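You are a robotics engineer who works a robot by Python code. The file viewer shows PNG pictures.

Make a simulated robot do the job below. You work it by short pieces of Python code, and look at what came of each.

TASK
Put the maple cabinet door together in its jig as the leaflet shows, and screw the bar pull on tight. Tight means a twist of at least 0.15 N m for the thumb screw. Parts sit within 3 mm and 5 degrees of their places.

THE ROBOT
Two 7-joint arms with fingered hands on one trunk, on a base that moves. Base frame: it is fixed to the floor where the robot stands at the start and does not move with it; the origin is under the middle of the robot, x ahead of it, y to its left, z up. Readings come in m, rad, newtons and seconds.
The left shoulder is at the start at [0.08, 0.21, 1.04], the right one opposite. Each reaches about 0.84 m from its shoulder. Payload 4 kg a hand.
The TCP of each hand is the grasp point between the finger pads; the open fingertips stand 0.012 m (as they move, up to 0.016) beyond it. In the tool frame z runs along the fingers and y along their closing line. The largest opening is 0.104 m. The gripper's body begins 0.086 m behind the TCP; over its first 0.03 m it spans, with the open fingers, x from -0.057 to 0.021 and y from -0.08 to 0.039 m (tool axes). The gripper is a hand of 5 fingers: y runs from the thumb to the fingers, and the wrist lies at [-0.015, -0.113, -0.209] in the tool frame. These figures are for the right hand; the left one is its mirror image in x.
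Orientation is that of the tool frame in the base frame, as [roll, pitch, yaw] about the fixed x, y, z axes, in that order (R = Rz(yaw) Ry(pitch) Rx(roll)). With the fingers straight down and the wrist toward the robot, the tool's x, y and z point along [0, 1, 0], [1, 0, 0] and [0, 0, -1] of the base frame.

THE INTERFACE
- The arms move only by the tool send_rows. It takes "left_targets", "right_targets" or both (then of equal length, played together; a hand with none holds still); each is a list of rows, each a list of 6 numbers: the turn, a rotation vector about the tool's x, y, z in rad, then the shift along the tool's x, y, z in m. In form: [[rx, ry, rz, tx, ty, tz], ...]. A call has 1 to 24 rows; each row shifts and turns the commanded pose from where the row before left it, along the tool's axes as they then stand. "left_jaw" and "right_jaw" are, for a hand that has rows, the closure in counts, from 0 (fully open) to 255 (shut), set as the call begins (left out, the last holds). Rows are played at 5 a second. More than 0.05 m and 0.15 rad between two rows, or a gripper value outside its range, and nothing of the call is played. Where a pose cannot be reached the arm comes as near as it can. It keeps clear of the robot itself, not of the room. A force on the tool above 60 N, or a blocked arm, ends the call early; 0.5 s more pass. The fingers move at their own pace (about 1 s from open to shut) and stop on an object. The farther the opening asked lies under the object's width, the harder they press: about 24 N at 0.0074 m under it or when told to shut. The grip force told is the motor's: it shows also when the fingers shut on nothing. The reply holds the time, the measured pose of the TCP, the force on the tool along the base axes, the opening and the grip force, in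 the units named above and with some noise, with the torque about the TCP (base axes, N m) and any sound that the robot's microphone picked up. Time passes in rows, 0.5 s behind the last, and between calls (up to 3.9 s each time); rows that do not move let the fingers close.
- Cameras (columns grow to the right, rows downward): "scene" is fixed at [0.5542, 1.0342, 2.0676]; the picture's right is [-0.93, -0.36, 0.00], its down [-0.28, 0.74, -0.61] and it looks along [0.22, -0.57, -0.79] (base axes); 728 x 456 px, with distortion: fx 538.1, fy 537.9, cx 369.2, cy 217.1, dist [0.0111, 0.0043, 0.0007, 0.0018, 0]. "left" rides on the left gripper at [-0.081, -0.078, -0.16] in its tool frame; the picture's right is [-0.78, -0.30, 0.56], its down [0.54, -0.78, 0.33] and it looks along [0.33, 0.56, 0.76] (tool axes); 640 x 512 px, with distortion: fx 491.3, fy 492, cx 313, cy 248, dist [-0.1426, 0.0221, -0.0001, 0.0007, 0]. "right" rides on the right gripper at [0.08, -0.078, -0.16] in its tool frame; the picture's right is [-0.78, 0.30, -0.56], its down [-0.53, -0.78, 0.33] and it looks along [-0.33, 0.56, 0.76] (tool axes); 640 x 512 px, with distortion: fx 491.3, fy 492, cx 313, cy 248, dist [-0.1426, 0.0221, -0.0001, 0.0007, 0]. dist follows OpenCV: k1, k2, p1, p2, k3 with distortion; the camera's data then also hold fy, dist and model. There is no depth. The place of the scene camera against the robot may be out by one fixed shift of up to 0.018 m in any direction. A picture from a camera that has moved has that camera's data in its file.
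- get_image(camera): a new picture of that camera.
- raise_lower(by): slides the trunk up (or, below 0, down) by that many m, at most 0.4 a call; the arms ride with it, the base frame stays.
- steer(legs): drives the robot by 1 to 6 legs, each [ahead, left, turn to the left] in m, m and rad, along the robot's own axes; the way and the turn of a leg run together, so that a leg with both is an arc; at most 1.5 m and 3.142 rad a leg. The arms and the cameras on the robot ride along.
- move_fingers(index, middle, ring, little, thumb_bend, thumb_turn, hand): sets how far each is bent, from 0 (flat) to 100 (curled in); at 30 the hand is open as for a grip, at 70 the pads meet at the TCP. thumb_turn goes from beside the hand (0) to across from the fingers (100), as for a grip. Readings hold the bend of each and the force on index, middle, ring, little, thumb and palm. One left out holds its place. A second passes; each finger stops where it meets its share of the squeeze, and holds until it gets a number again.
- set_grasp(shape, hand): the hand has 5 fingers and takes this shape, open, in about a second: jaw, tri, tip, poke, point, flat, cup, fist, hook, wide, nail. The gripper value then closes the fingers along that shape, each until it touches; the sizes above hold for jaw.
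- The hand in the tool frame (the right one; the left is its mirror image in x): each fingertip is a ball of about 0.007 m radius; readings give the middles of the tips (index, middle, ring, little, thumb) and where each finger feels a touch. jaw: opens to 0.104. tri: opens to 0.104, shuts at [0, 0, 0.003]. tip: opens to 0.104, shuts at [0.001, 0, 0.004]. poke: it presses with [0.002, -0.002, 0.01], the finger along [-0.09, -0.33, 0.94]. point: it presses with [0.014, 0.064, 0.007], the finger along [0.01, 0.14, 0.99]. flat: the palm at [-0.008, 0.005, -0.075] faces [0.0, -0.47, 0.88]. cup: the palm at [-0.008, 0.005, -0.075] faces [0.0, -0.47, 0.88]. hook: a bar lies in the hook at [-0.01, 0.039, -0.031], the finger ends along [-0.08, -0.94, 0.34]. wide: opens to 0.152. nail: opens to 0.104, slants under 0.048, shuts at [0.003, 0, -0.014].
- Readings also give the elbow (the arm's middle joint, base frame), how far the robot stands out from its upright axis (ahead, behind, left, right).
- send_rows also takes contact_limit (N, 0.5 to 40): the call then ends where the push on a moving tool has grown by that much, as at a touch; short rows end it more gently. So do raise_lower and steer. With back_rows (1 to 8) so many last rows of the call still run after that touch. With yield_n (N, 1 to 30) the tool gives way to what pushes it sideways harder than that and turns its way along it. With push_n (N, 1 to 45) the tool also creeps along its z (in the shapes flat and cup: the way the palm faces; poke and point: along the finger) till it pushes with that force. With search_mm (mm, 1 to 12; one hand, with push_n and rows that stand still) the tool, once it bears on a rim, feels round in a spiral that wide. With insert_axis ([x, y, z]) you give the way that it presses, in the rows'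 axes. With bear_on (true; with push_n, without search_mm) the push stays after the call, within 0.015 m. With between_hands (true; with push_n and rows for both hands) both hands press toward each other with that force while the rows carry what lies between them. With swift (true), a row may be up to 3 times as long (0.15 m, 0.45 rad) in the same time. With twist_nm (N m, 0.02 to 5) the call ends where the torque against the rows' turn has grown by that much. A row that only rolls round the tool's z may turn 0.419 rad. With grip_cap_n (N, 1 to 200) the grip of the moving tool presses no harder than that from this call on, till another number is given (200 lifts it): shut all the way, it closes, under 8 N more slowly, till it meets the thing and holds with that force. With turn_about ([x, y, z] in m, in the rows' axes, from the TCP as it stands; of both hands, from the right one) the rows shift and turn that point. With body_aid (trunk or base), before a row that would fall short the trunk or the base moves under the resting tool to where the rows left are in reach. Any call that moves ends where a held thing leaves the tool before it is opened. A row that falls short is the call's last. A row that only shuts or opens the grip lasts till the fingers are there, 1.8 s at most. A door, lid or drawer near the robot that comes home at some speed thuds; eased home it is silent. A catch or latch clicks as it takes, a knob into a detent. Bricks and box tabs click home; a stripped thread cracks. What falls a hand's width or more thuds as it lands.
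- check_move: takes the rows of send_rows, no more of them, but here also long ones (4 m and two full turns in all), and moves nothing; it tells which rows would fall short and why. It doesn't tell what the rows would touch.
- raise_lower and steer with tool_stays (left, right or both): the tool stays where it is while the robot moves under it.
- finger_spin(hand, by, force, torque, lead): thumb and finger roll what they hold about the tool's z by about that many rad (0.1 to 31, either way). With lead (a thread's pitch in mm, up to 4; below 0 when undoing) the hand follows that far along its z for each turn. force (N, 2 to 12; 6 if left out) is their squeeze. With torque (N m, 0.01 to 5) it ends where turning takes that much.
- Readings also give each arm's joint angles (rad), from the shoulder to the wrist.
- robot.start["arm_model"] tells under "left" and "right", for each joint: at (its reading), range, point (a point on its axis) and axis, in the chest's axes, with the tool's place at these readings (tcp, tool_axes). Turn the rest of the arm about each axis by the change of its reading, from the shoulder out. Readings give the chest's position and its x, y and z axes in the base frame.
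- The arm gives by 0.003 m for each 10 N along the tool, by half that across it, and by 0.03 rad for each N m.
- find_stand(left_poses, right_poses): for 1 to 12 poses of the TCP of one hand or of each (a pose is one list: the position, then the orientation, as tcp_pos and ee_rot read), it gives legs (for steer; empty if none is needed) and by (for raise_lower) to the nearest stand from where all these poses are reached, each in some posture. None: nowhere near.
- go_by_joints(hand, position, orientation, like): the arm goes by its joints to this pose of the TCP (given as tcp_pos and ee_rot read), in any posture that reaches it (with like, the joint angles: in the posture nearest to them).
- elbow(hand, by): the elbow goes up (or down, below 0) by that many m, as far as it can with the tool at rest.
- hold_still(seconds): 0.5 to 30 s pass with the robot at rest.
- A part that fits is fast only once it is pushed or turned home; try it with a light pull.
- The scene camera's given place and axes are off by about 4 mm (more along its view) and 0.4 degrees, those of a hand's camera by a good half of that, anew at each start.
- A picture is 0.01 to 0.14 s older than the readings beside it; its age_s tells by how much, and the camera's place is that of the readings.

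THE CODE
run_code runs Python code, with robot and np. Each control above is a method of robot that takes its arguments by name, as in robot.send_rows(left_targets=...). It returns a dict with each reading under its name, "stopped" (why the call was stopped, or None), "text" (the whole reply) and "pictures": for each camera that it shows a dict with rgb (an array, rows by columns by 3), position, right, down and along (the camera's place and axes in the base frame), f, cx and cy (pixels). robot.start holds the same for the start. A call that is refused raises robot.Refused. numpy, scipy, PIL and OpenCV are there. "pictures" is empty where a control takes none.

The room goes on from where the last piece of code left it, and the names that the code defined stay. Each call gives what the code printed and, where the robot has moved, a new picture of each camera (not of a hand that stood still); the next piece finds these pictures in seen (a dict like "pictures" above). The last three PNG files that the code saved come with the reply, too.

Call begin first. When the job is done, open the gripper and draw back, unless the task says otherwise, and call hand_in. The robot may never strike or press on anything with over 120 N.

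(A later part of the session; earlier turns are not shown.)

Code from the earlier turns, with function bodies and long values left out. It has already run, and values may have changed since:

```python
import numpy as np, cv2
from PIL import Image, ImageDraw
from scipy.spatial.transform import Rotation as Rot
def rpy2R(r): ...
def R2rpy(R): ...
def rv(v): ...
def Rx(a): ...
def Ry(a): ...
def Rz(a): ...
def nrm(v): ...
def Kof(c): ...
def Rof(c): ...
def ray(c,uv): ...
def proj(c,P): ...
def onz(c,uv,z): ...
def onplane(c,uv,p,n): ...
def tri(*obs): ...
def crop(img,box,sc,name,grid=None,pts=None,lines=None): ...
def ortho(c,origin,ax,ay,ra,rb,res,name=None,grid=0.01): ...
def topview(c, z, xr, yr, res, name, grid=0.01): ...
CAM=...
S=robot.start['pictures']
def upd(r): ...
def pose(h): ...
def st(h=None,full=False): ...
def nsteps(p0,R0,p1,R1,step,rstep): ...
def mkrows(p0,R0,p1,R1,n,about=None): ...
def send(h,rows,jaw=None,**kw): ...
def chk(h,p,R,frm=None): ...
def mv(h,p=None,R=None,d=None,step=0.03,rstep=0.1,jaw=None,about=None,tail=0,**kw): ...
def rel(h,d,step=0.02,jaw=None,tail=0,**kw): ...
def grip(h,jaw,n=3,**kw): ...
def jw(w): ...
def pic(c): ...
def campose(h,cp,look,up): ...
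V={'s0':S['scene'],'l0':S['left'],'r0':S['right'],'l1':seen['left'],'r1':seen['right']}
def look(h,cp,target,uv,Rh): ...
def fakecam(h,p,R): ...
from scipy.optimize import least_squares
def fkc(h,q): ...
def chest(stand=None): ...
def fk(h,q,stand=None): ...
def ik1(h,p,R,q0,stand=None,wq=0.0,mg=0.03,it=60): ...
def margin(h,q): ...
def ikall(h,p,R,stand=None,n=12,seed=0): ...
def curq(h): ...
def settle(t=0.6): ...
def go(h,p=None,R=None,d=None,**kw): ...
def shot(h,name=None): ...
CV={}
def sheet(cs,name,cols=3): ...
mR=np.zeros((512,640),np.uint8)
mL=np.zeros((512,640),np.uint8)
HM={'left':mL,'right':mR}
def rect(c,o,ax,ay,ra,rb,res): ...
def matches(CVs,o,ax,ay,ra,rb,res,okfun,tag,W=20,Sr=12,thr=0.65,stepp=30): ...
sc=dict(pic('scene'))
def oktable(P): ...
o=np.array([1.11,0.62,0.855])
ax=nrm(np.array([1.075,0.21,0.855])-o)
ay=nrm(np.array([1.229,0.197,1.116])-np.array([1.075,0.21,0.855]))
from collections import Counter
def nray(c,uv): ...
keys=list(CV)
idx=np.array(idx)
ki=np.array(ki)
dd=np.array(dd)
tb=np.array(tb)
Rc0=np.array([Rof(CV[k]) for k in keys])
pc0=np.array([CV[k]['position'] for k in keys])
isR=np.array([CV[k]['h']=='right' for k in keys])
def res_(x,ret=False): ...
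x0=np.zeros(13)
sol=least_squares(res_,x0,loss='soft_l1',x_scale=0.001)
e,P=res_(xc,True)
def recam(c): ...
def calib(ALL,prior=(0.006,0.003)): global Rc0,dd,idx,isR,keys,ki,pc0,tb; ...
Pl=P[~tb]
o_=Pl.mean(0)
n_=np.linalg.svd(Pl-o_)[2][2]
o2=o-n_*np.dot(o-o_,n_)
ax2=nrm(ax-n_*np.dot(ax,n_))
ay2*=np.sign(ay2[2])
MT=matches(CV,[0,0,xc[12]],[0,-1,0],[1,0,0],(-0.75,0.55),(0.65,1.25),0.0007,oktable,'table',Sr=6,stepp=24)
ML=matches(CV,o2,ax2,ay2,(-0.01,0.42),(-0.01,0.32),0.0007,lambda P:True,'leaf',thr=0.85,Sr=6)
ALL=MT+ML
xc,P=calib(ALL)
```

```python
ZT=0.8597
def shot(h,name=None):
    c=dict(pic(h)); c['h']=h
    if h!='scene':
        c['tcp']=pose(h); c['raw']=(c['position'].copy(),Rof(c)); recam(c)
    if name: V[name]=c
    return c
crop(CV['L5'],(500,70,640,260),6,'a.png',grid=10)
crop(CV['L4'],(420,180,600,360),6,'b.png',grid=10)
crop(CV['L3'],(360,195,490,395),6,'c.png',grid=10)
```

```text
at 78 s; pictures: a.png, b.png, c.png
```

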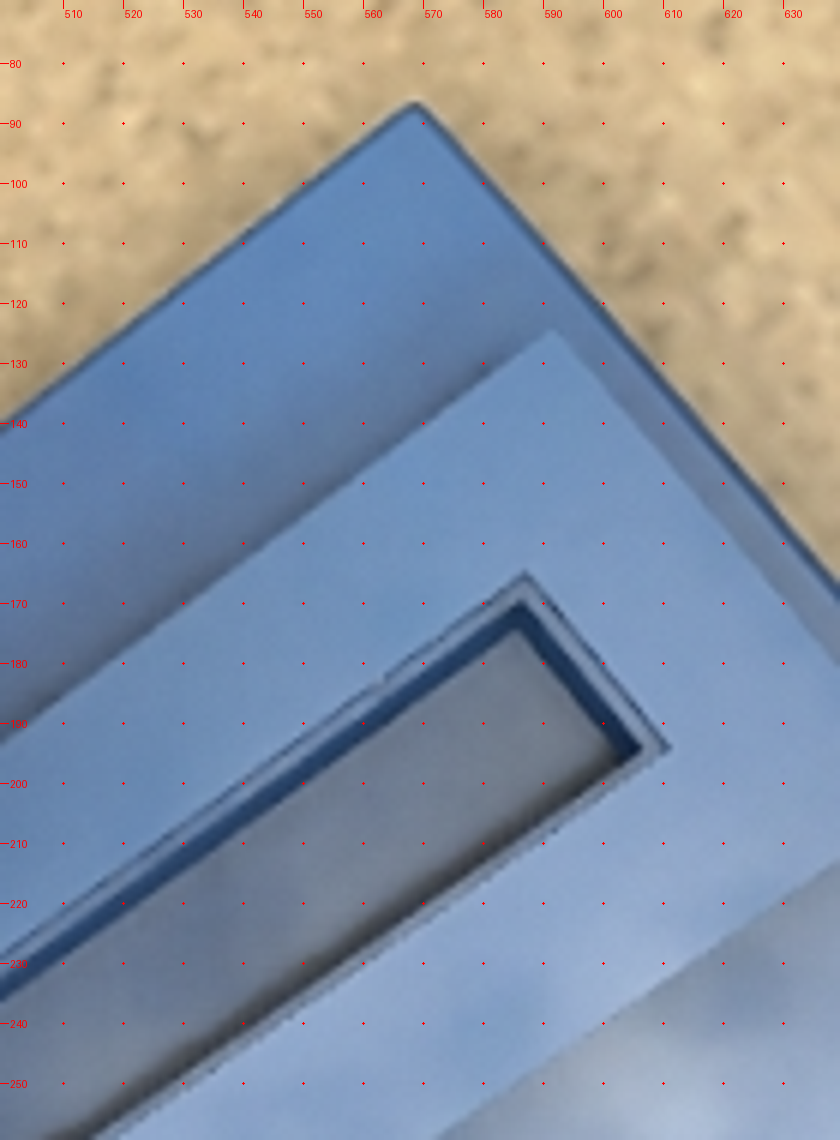

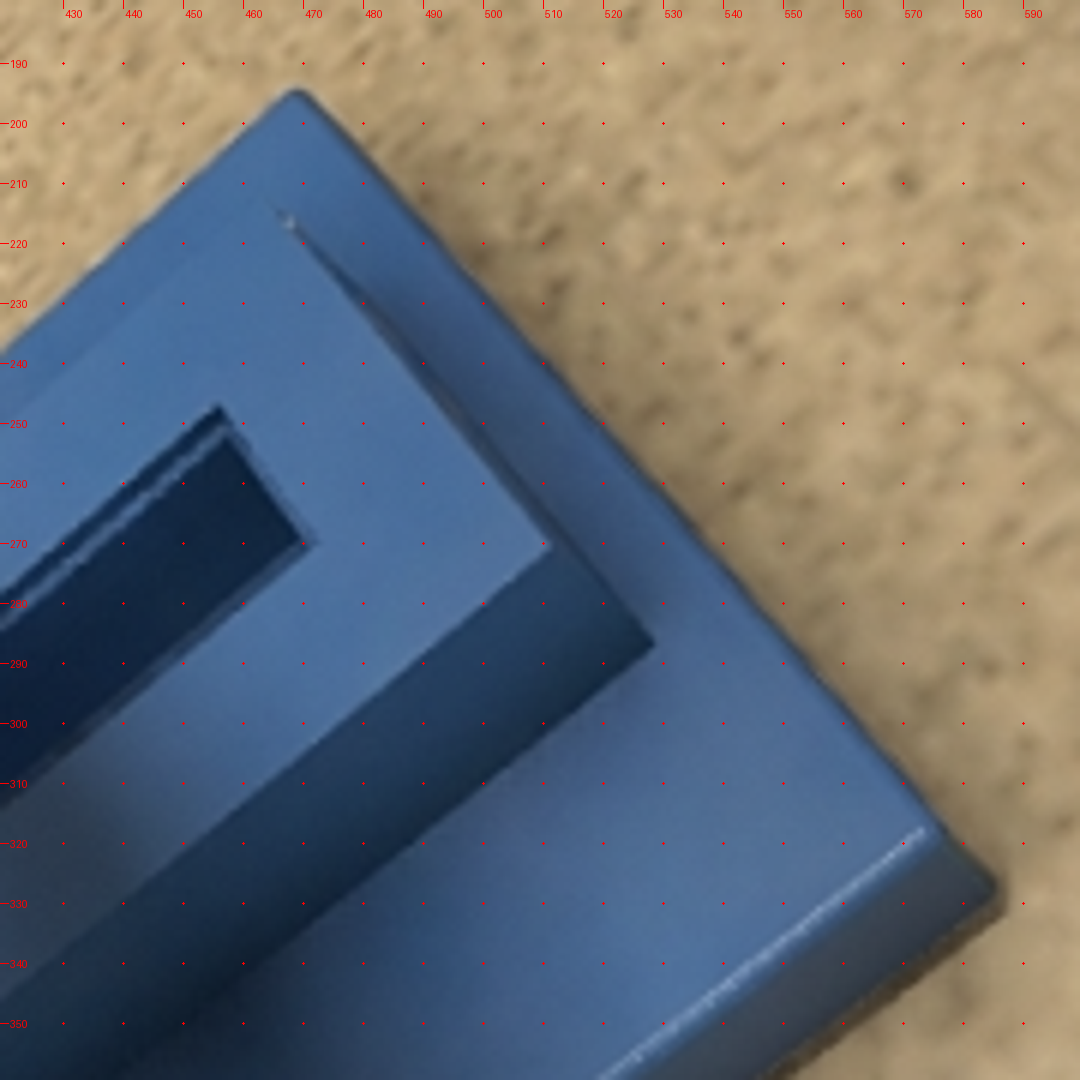

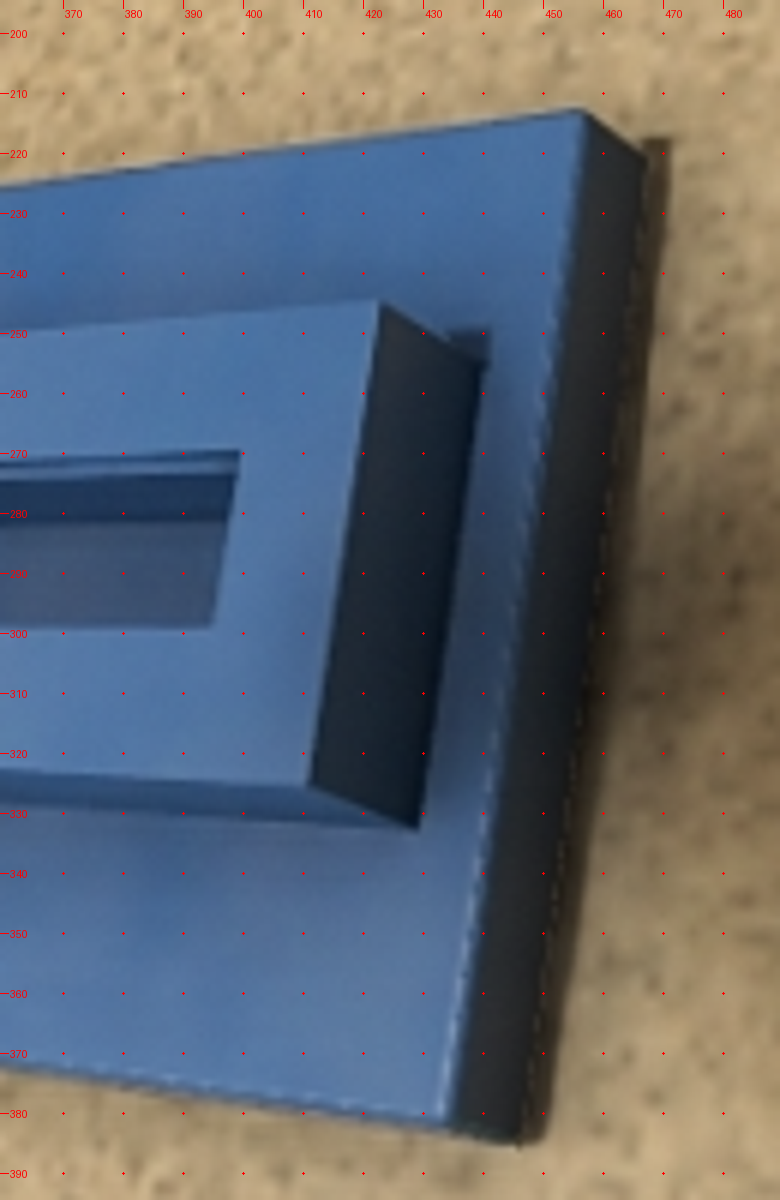

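```python
print('slot far R',tri((CV['L5'],(587,164.5)),(CV['L4'],(456,246.7)),(CV['L3'],(399.5,269.5))))
print('slot near R',tri((CV['L5'],(611.5,194)),(CV['L4'],(472.3,270)),(CV['L3'],(395,299.2))))
print('boss far R',tri((CV['L5'],(591.5,124)),(CV['L3'],(422.7,244.3))))
print('boss near R',tri((CV['L4'],(511.5,270.5)),(CV['L3'],(411,325.5))))
print('boss near R bottom',tri((CV['L4'],(528.7,286.7)),(CV['L3'],(429.3,332.7))))
print('base far R',tri((CV['L5'],(568.5,86)),(CV['L4'],(469,193.7)),(CV['L3'],(456.5,212.5))))
print('floor far R',onz(CV['L5'],(585.5,174),0.875))
topview(CV['L6'],0.9,(0.85,0.98),(0.52,0.74),0.0002,'a.png')
topview(CV['L5'],0.9,(0.82,0.98),(0.28,0.70),0.0003,'b.png')
topview(CV['L1'],0.918,(0.76,0.95),(-0.1,0.16),0.0002,'c.png')
```

```text
slot far R (array([0.8789, 0.332 , 0.9059]), array([0.0011, 0.0008, 0.0007]))
slot near R (array([0.8562, 0.3342, 0.9059]), array([0.0012, 0.0004, 0.001 ]))
boss far R (array([0.8956, 0.3133, 0.9055]), array([0.0009, 0.0009]))
boss near R (array([0.8366, 0.3181, 0.9057]), array([0.0004, 0.0004]))
boss near R bottom (array([0.8366, 0.3182, 0.8822]), array([0.0005, 0.0005]))
base far R (array([0.9284, 0.3001, 0.8813]), array([0.001 , 0.001 , 0.0007]))
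floor far R [0.8775 0.3338 0.875 ]
at 78 s; pictures: a.png, b.png, c.png
```

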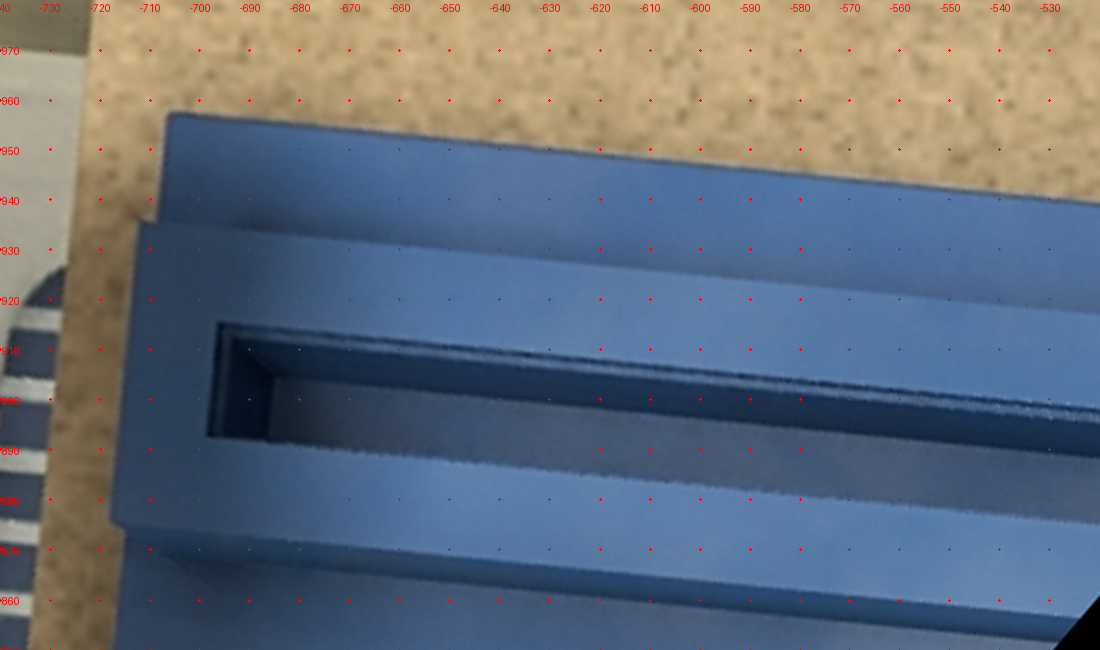

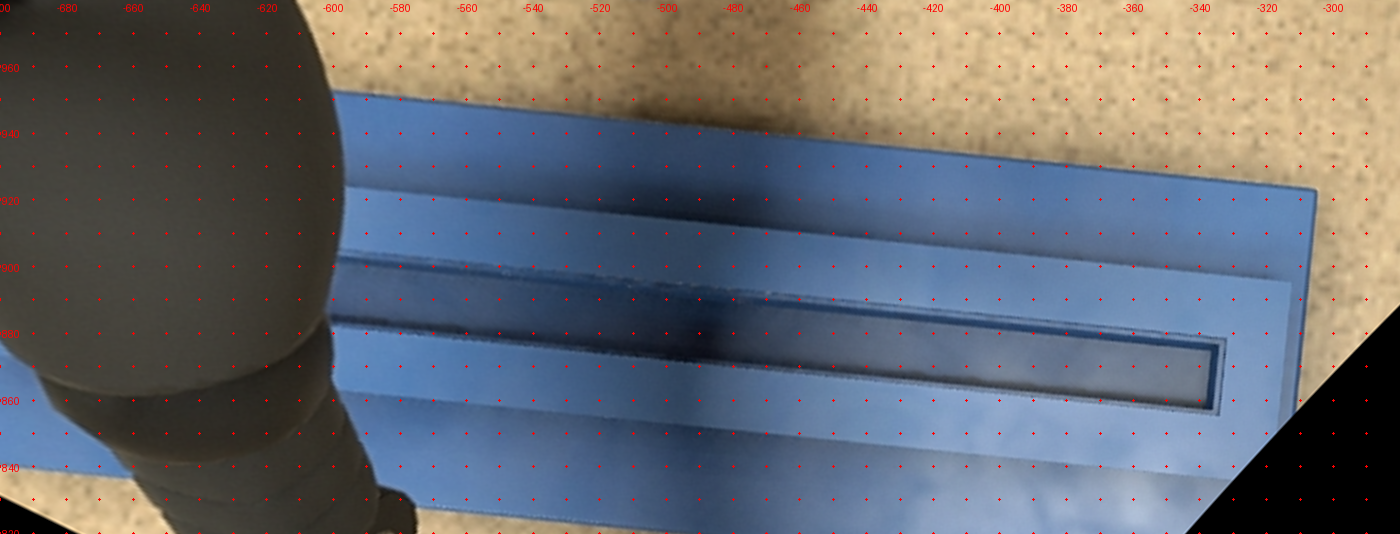

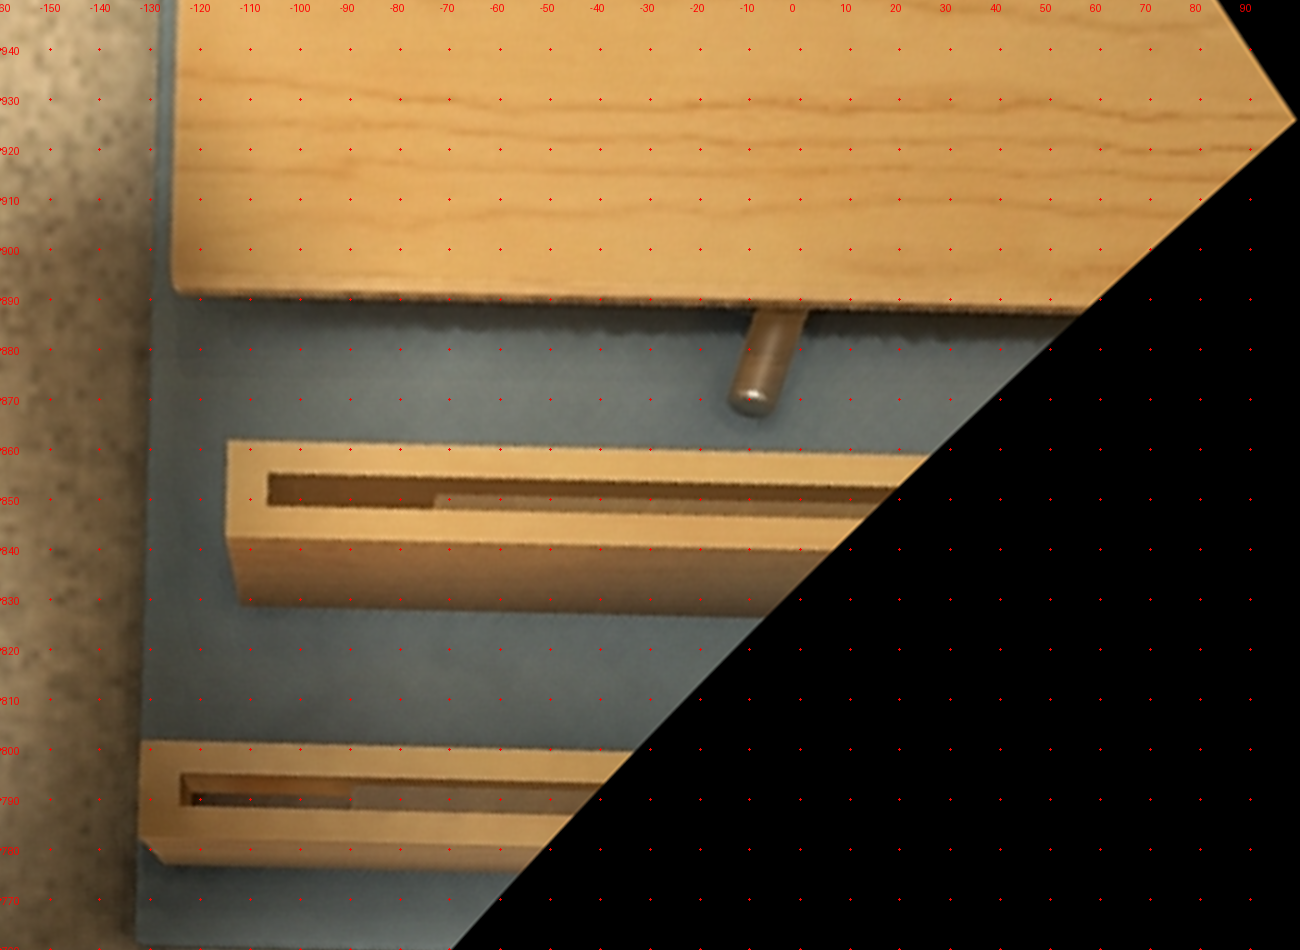

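```python
def around(c,P,half,sc,name=None,grid=10,**kw):
    u,v=proj(c,P)[0]; crop(c,(u-half,v-half,u+half,v+half),sc,name or '_t.png',grid=grid,**kw); return Image.open(name or '_t.png').copy()
def multi(items,half,sc,name,cols=None,**kw):
    ims=[around(c,P,half,sc,**kw) for c,P in items]; cols=cols or len(ims); w=int(2*half*sc)+4
    out=Image.new('RGB',(w*cols,w*((len(ims)+cols-1)//cols)),(255,255,255))
    for i,im in enumerate(ims): out.paste(im,((i%cols)*w,(i//cols)*w))
    out.save(name)
A=[0.852,0.11,0.905];B=[0.792,0.127,0.905]
multi([(CV['L1'],A),(CV['R5'],A),(CV['R3'],A),(CV['L1'],B),(CV['R4'],B),(CV['R2'],B)],40,6.5,'a.png',3)
A=[0.845,-0.24,0.905];B=[0.785,-0.225,0.905]
multi([(CV['R1'],A),(CV['R7'],A),(CV['R8'],A),(CV['R1'],B),(CV['R0'],B),(CV['R8'],B)],50,5.2,'b.png',3)
```

```text
at 78 s; pictures: a.png, _t.png, b.png
```

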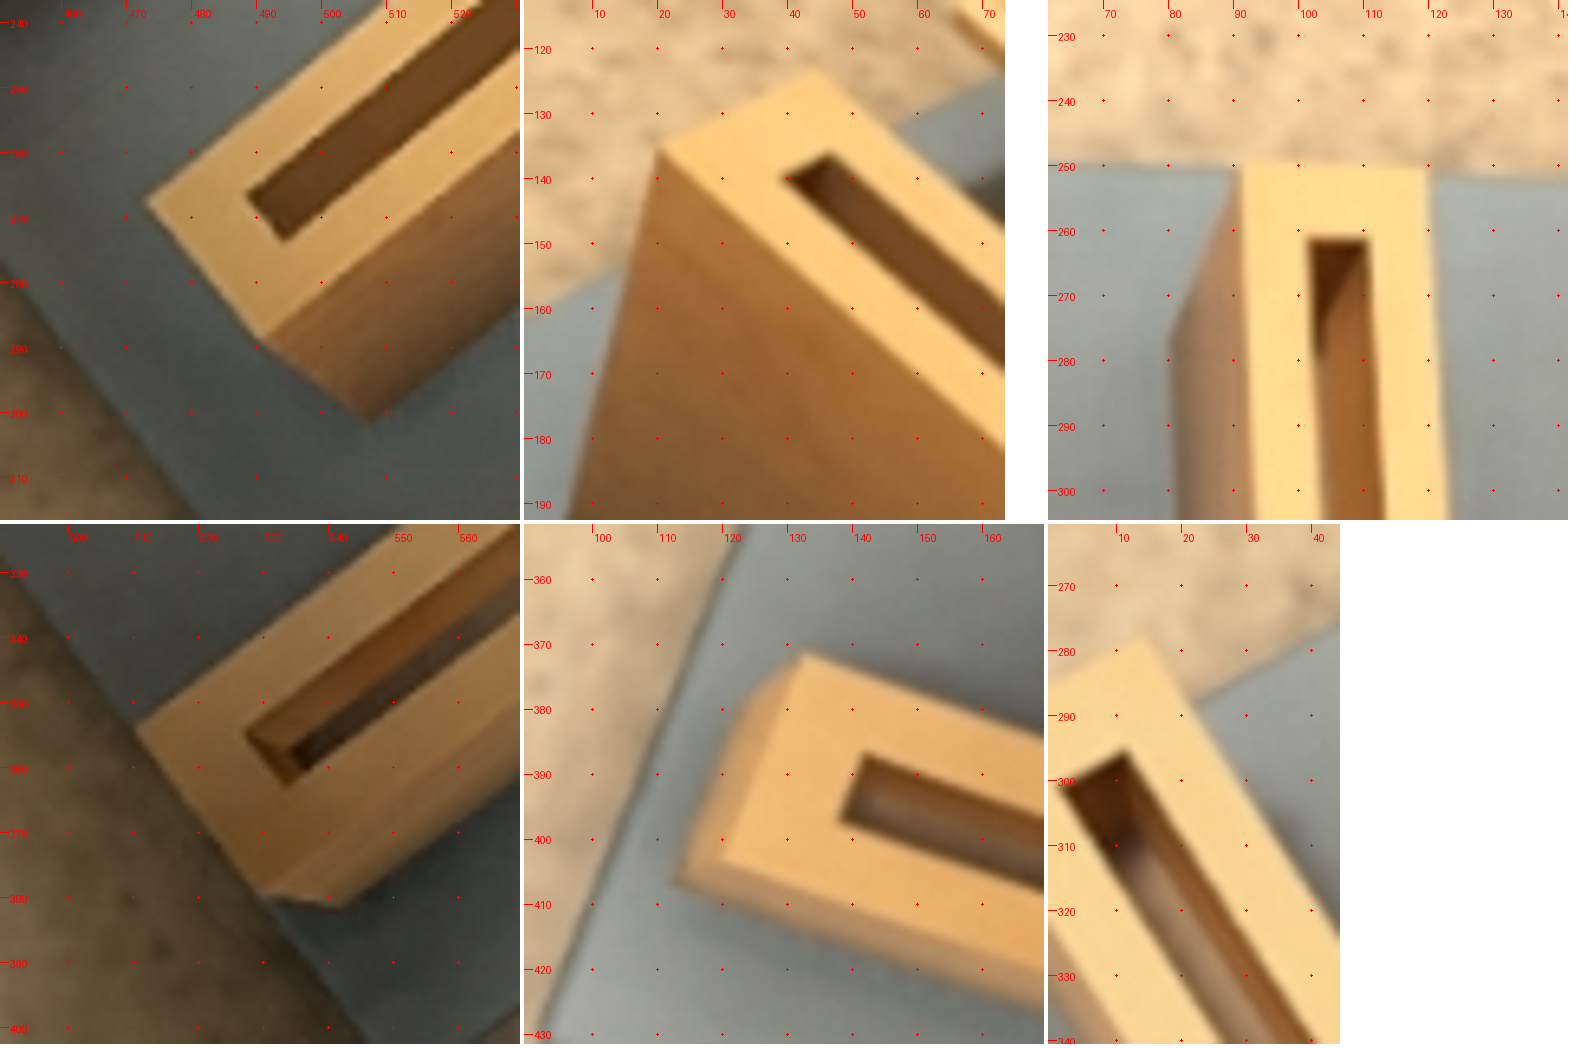

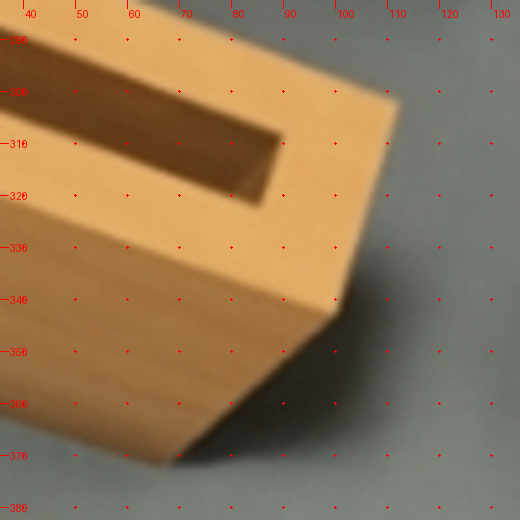

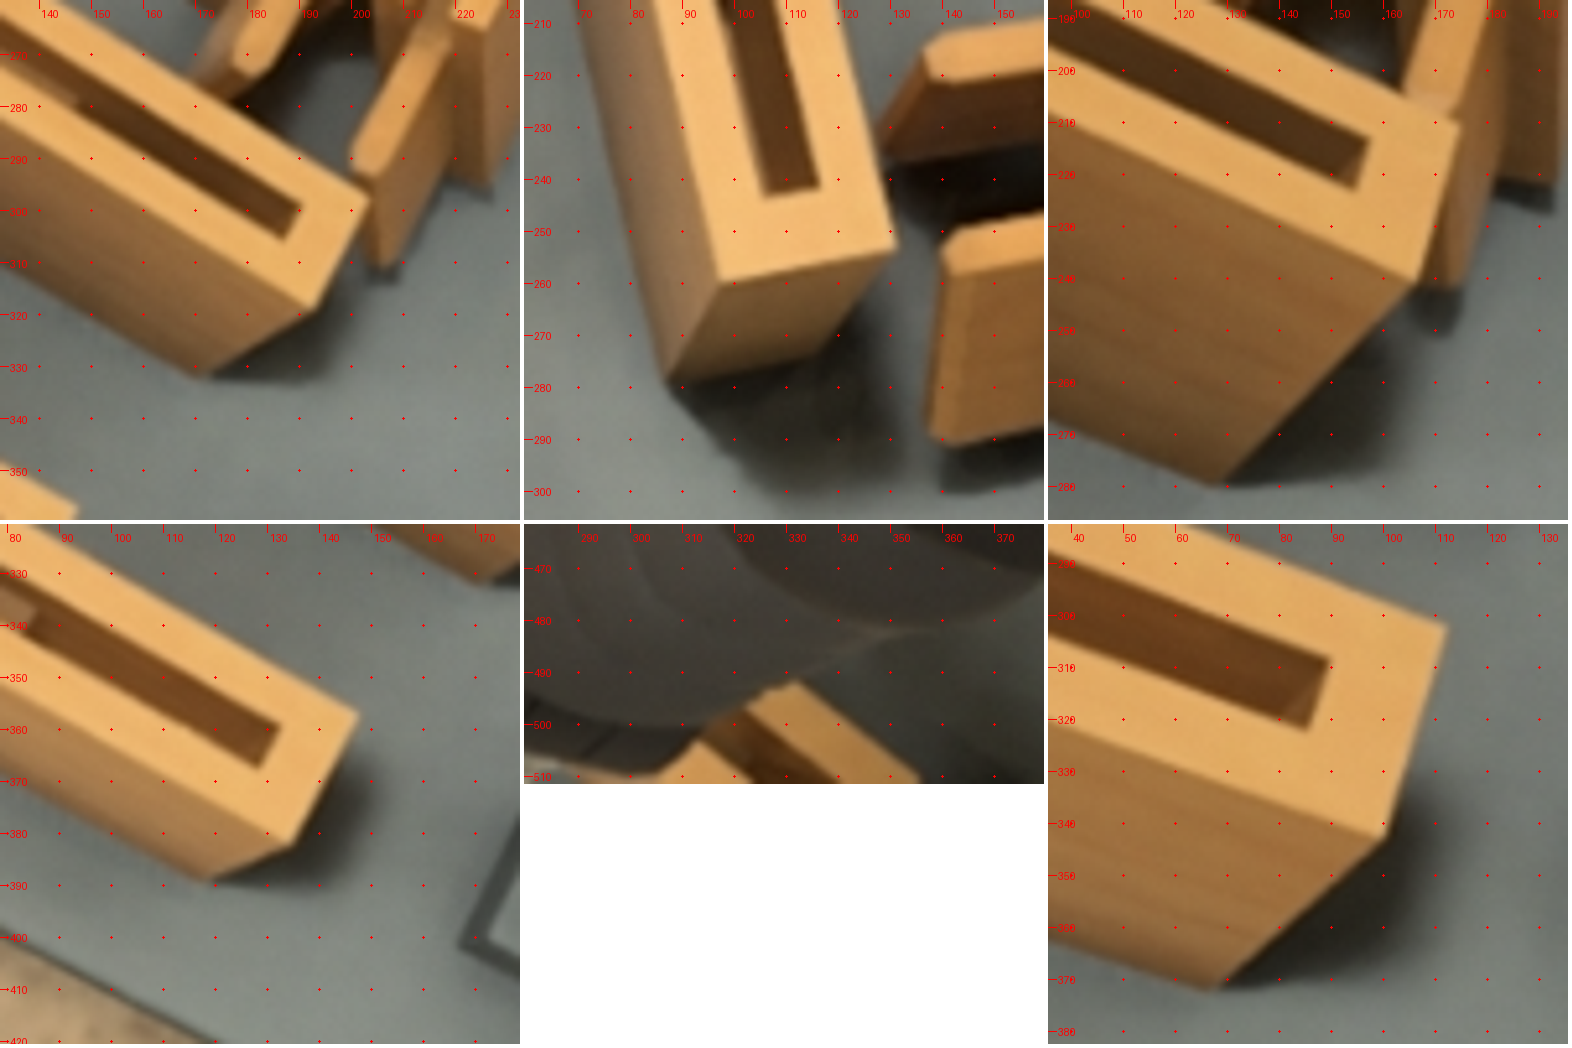

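```python
def crop(img,box,sc,name,grid=None,pts=None,lines=None):
    c=None
    if isinstance(img,dict): c=img; img=img['rgb']
    x0,y0,x1,y1=[int(v) for v in box]
    im=Image.fromarray(img).crop((x0,y0,x1,y1)).resize((int((x1-x0)*sc),int((y1-y0)*sc)),Image.BICUBIC)
    d=ImageDraw.Draw(im)
    T=lambda u,v:((u-x0+.5)*sc,(v-y0+.5)*sc)
    if grid:
        for x in range((x0//grid+1)*grid,x1,grid):
            X=T(x,0)[0]; d.line([(X,0),(X,8)],fill=(255,0,0)); d.text((X+2,8),str(x),fill=(255,0,0))
            for y in range((y0//grid+1)*grid,y1,grid):
                Y=T(0,y)[1]; d.ellipse([X-1,Y-1,X+1,Y+1],fill=(255,0,0))
        for y in range((y0//grid+1)*grid,y1,grid):
            Y=T(0,y)[1]; d.line([(0,Y),(8,Y)],fill=(255,0,0)); d.text((10,Y-5),str(y),fill=(255,0,0))
    if pts is not None:
        for u,v in proj(c,pts):
            X,Y=T(u,v); d.line([(X-6,Y),(X+6,Y)],fill=(0,255,0)); d.line([(X,Y-6),(X,Y+6)],fill=(0,255,0))
    if lines is not None:
        for a,b in lines:
            PP=np.linspace(np.array(a,float),np.array(b,float),20)
            Q=(PP-c['position'])@Rof(c); ok=(Q[:,2]>0.02)&((Q[:,0]**2+Q[:,1]**2)<1.6*Q[:,2]**2)
            if ok.sum()>1: d.line([T(u,v) for u,v in proj(c,PP[ok])],fill=(0,255,0))
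    if name: im.save(name)
    return im
def multi(items,half,sc,name,cols=None,grid=10,**kw):
    ims=[]
    for c,P in items:
        u,v=proj(c,P)[0] if len(P)==3 else P
        ims.append(crop(c,(u-half,v-half,u+half,v+half),sc,None,grid=grid,**kw))
    cols=cols or len(ims); w=int(2*half*sc)+4
    out=Image.new('RGB',(w*cols,w*((len(ims)+cols-1)//cols)),(255,255,255))
    for i,im in enumerate(ims): out.paste(im,((i%cols)*w,(i//cols)*w))
    out.save(name)
def T3(nm,*a):
    P,e=tri(*[((CV[k] if k in CV else V[k]) if isinstance(k,str) else k,uv) for k,uv in zip(a[::2],a[1::2])]); print(nm,P,(e*1000).round(1)); return P
a1=T3('A left far','L1',(472.7,267.5),'R5',(44.5,123),'R3',(120,249.5))
a2=T3('A left near','L1',(490.5,289),'R5',(19.7,135.2),'R3',(91,249.3))
T3('A left near bottom','L1',(507.5,302),'R3',(80,277))
T3('A groove left far','L1',(488.2,266.5),'R5',(46.5,136),'R3',(110.8,261.2))
T3('A groove left near','L1',(494.3,274),'R5',(38.7,139.7),'R3',(101.4,261))
a3=T3('A right far','R1',(203.7,298),'R7',(131.2,253),'R8',(174.7,210))
a4=T3('A right near','R1',(193,319),'R7',(97.3,260),'R8',(166.5,240.5))
T3('A right near bottom','R1',(171,332.5),'R7',(87,280),'R8',(127.5,280.5))
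T3('A groove right far','R1',(190.7,298.7),'R7',(116.7,241.7),'R8',(157.6,213))
T3('A groove right near','R1',(187.2,306),'R7',(105.7,244),'R8',(154.8,223.3))
b1=T3('B left far','L1',(510.3,354),'R4',(132.7,371),'R2',(14,277.5))
b2=T3('B left near','L1',(530,379.8),'R4',(120,403.5))
b3=T3('B right far','R1',(147.7,357),'R8',(112.4,301.8))
b4=T3('B right near','R1',(134.7,382.3),'R8',(100.4,343))
print(np.linalg.norm(a1-a3),np.linalg.norm(a2-a4),np.linalg.norm(b1-b3),np.linalg.norm(b2-b4))
A=[0.885,-0.225,0.90];B=[1.045,-0.225,0.90]
multi([(CV['R1'],A),(CV['R7'],A),(CV['R8'],A),(CV['R1'],B),(CV['R7'],B),(CV['R8'],B)],55,5,'a.png',3)
multi([(CV['L1'],(435,245)),(CV['R5'],(70,115)),(CV['L0'],(548,250)),(CV['L1'],(332,120)),(CV['R5'],(197,58)),(CV['L0'],(335,308)),(CV['R1'],(110,193)),(CV['R7'],(147,110)),(CV['R6'],(238,288)),(CV['R1'],(203,72)),(CV['R7'],(343,105)),(CV['R6'],(365,140))],22,8,'b.png',3)
```

```text
A left far [0.8608 0.115  0.922 ] [0.6 0.5 0.6]
A left near [0.8414 0.1153 0.922 ] [0.5 0.6 0.4]
A left near bottom [0.8419 0.1145 0.8685] [0.1 0.1]
A groove left far [0.8541 0.1068 0.9219] [0.5 0.7 0.3]
A groove left near [0.8476 0.1069 0.9222] [0.4 0.6 0.5]
A right far [ 0.8527 -0.2446  0.9263] [0.7 0.6 0.4]
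A right near [ 0.8339 -0.2444  0.9262] [0.8 0.7 0.4]
A right near bottom [ 0.8343 -0.2453  0.8738] [0.9 0.5 0.5]
A groove right far [ 0.8468 -0.2365  0.9258] [0.8 0.8 0.2]
A groove right near [ 0.8406 -0.2365  0.9257] [0.8 0.7 0.2]
B left far [0.8012 0.1316 0.924 ] [0.5 0.6 0.4]
B left near [0.7824 0.1319 0.9198] [0.3 0.3]
B right far [ 0.7954 -0.2283  0.9225] [0.2 0.2]
B right near [ 0.7762 -0.2282  0.9222] [0.2 0.2]
0.35979507859917015 0.359768283085178 0.3598891515623455 0.3601558287772617
at 78 s; pictures: a.png, b.png
```

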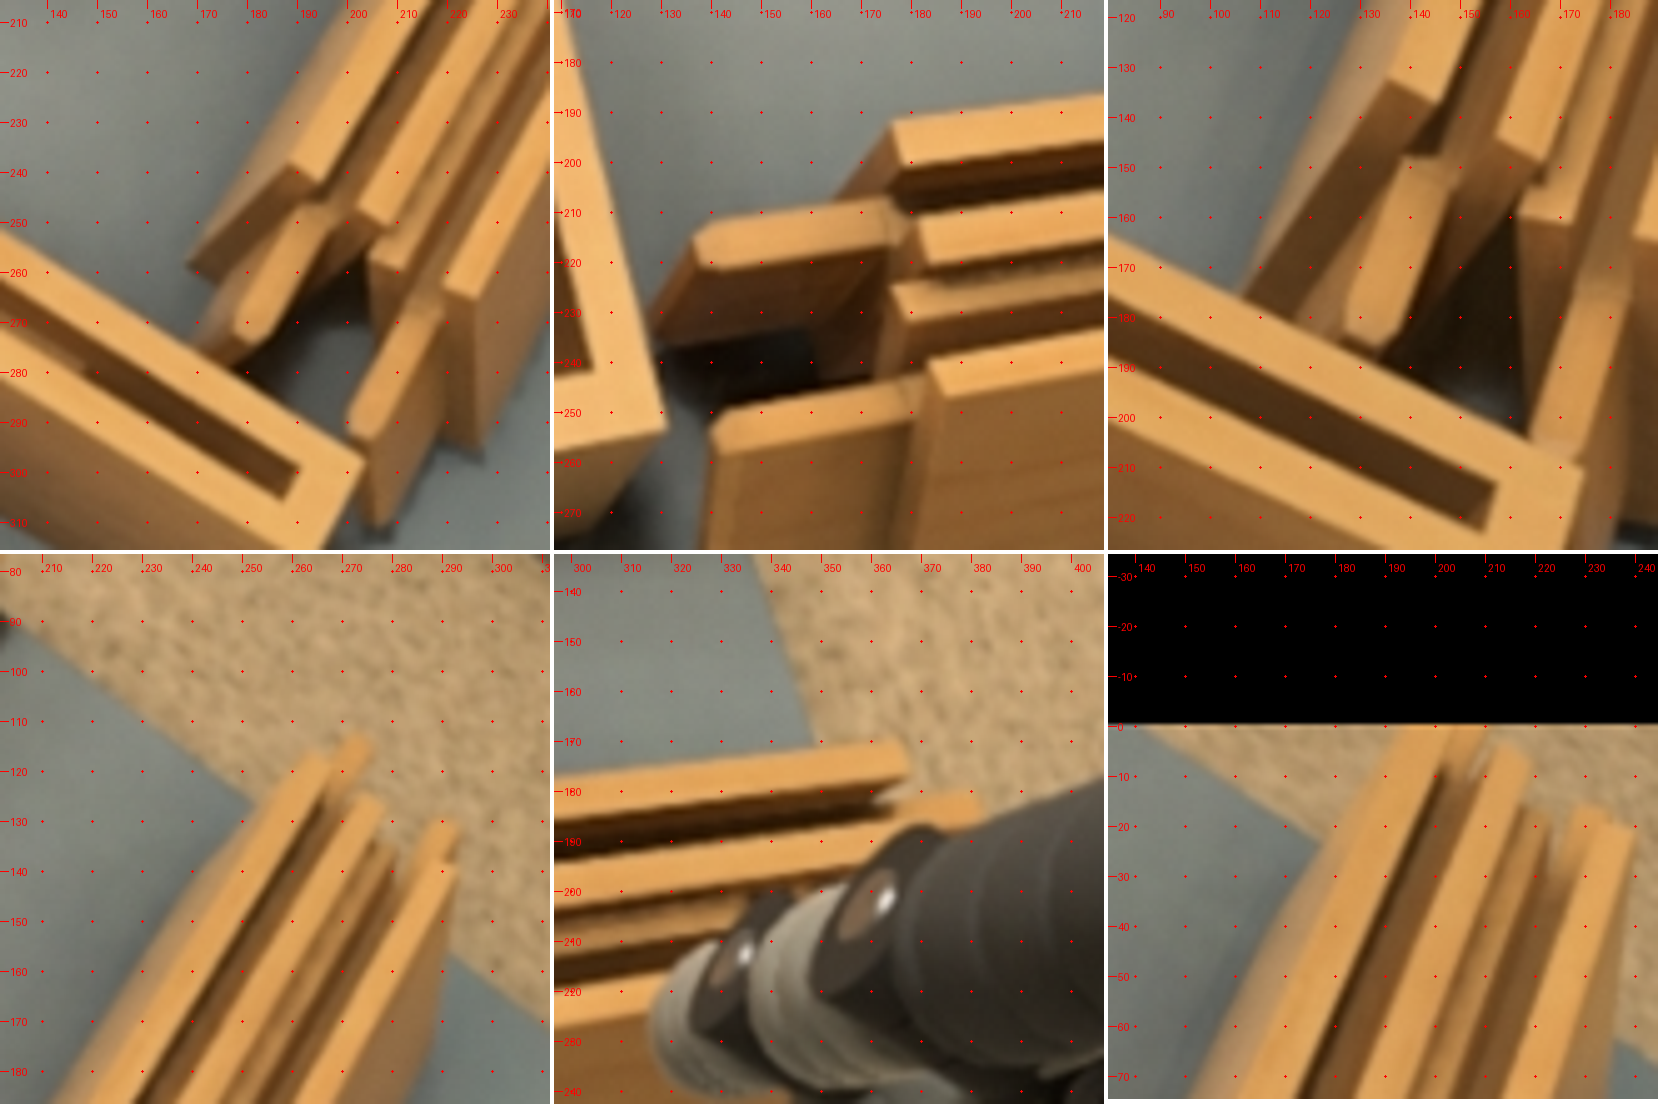

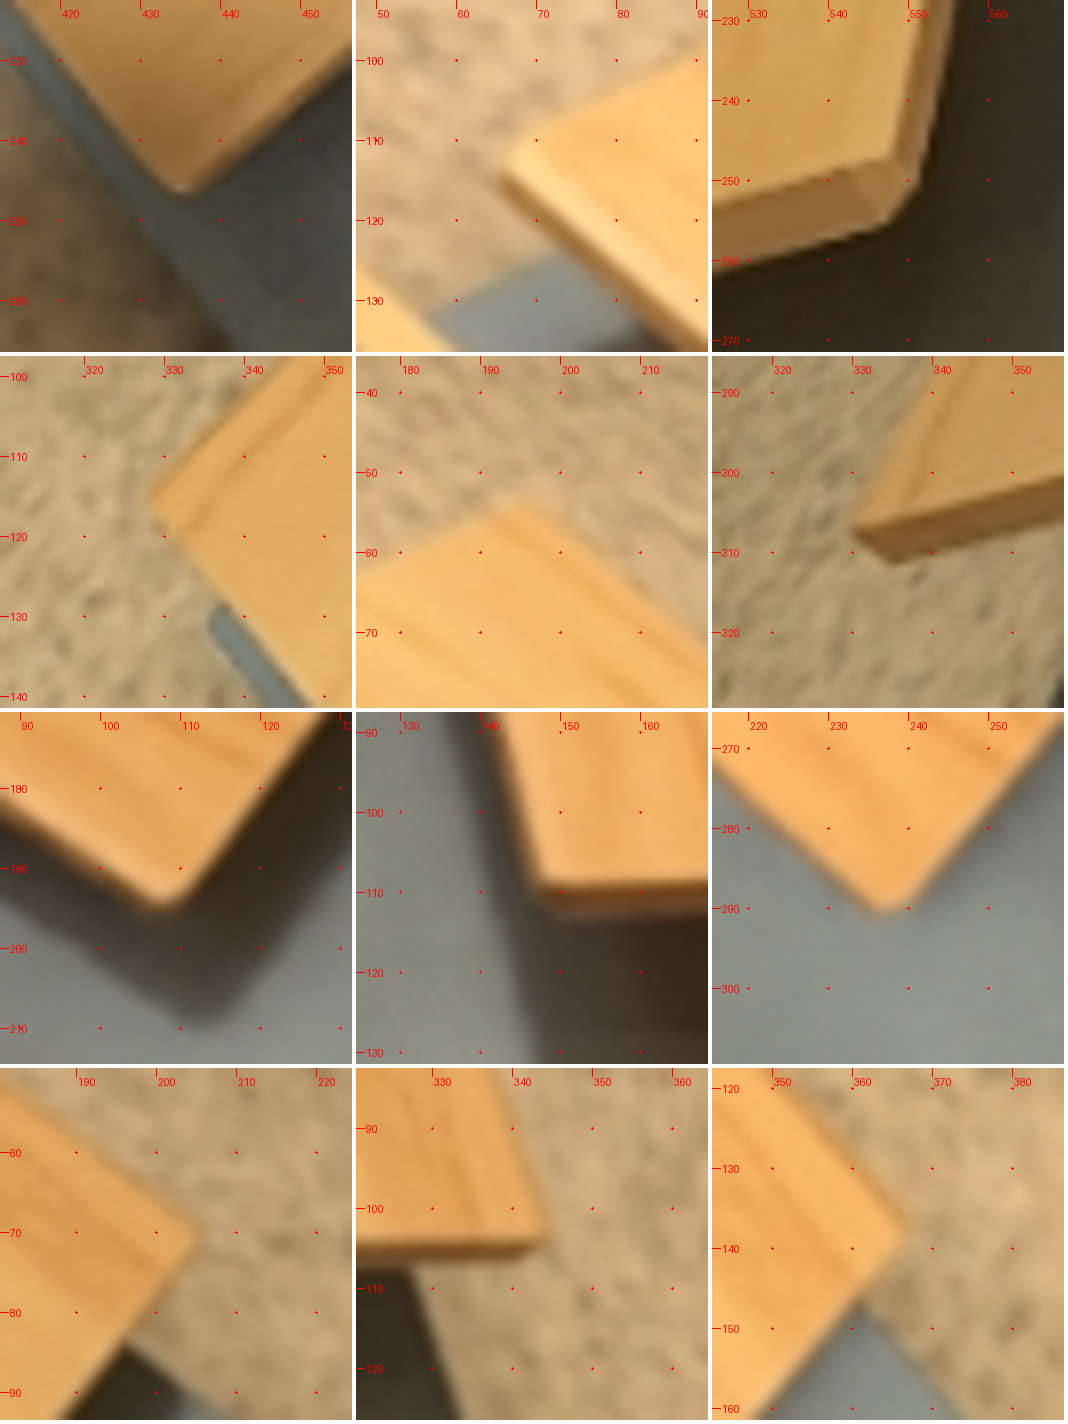

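```python
p1=T3('panel near left','L1',(435.5,246),'R5',(66,112.5),'L0',(549.5,247))
p2=T3('panel far left','L1',(327.5,116),'R5',(195.5,53),'L0',(330,307))
p3=T3('panel near right','R1',(108,195.5),'R7',(147,109),'R6',(237,291.5))
p4=T3('panel far right','R1',(206.2,70.5),'R7',(344.5,103.8),'R6',(367.3,137.5))
print(np.linalg.norm(p1-p2),np.linalg.norm(p3-p4),np.linalg.norm(p1-p3),np.linalg.norm(p2-p4))
r1=T3('rail1 near top left','R1',(188,238),'R7',(176,191.7),'R8',(135.5,132))
r2=T3('rail1 near top right','R1',(208,251.3),'R7',(183,221),'R8',(166,149))
T3('rail1 near top g1','R1',(194.5,242),'R7',(178.5,201),'R8',(145.7,137.5))
T3('rail1 near top g2','R1',(201.7,247),'R7',(181,211.5),'R8',(156.7,144))
r3=T3('rail2 near top left','R1',(204,256.5),'R7',(176,224.5),'R8',(161.7,159.3))
r4=T3('rail2 near top right','R1',(225.7,265.3),'R7',(186.3,247))
T3('rail1 near bottom left','R1',(168,258.5),'R8',(106,176))
T3('rail2 near bottom right','R1',(226,294.5),'R8',(193,222))
T3('rail1 tenon tip','R1',(179.5,273.5),'R7',(136.5,216),'R8',(130,184.5))
T3('rail2 tenon tip','R1',(201,290.5),'R7',(140,254),'R8',(167,207))
T3('rail1 far top left','R1',(263,115),'R7',(365.5,169.5))
T3('rail1 far top right','R1',(279,128),'R8',(219,6.5))
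T3('rail2 far top right','R1',(293.5,139),'R8',(239.5,21))
T3('tray near left','L1',(553,408),'R4',(93.5,430))
multi([(CV['R1'],(218,403)),(CV['R7'],(55,395)),(CV['R8'],(218,362))],85,3.3,'a.png',3)
```

```text
panel near left [0.9002 0.127  0.8998] [1.  1.  1.1]
panel far left [1.0718 0.1241 0.9012] [1.  0.9 0.3]
panel near right [ 0.8943 -0.1453  0.9027] [0.9 0.8 0.2]
panel far right [ 1.0682 -0.1497  0.9024] [0.8 1.  0.3]
0.17168168247655452 0.17400291193513015 0.27241320881973874 0.2737771070916362
rail1 near top left [ 0.8892 -0.2131  0.925 ] [0.7 0.6 0.1]
rail1 near top right [ 0.8886 -0.2317  0.9249] [0.9 0.9 0.4]
rail1 near top g1 [ 0.8892 -0.2191  0.9249] [0.8 0.7 0.1]
rail1 near top g2 [ 0.8889 -0.2258  0.9248] [0.8 0.7 0.2]
rail2 near top left [ 0.8854 -0.232   0.9199] [1.  0.7 0.3]
rail2 near top right [ 0.884  -0.2485  0.9297] [0.9 0.9]
rail1 near bottom left [ 0.885  -0.2127  0.8856] [0. 0.]
rail2 near bottom right [ 0.8893 -0.2743  0.8759] [0.3 0.3]
rail1 tenon tip [ 0.8643 -0.2216  0.9153] [0.9 0.4 0.6]
rail2 tenon tip [ 0.8614 -0.2436  0.9145] [1.3 1.4 0.1]
rail1 far top left [ 1.045  -0.2173  0.9238] [0.8 0.8]
rail1 far top right [ 1.0456 -0.2367  0.9234] [0.4 0.4]
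rail2 far top right [ 1.0464 -0.2551  0.9227] [0. 0.]
tray near left [0.7647 0.1375 0.8654] [0.6 0.6]
at 78 s; pictures: a.png
```

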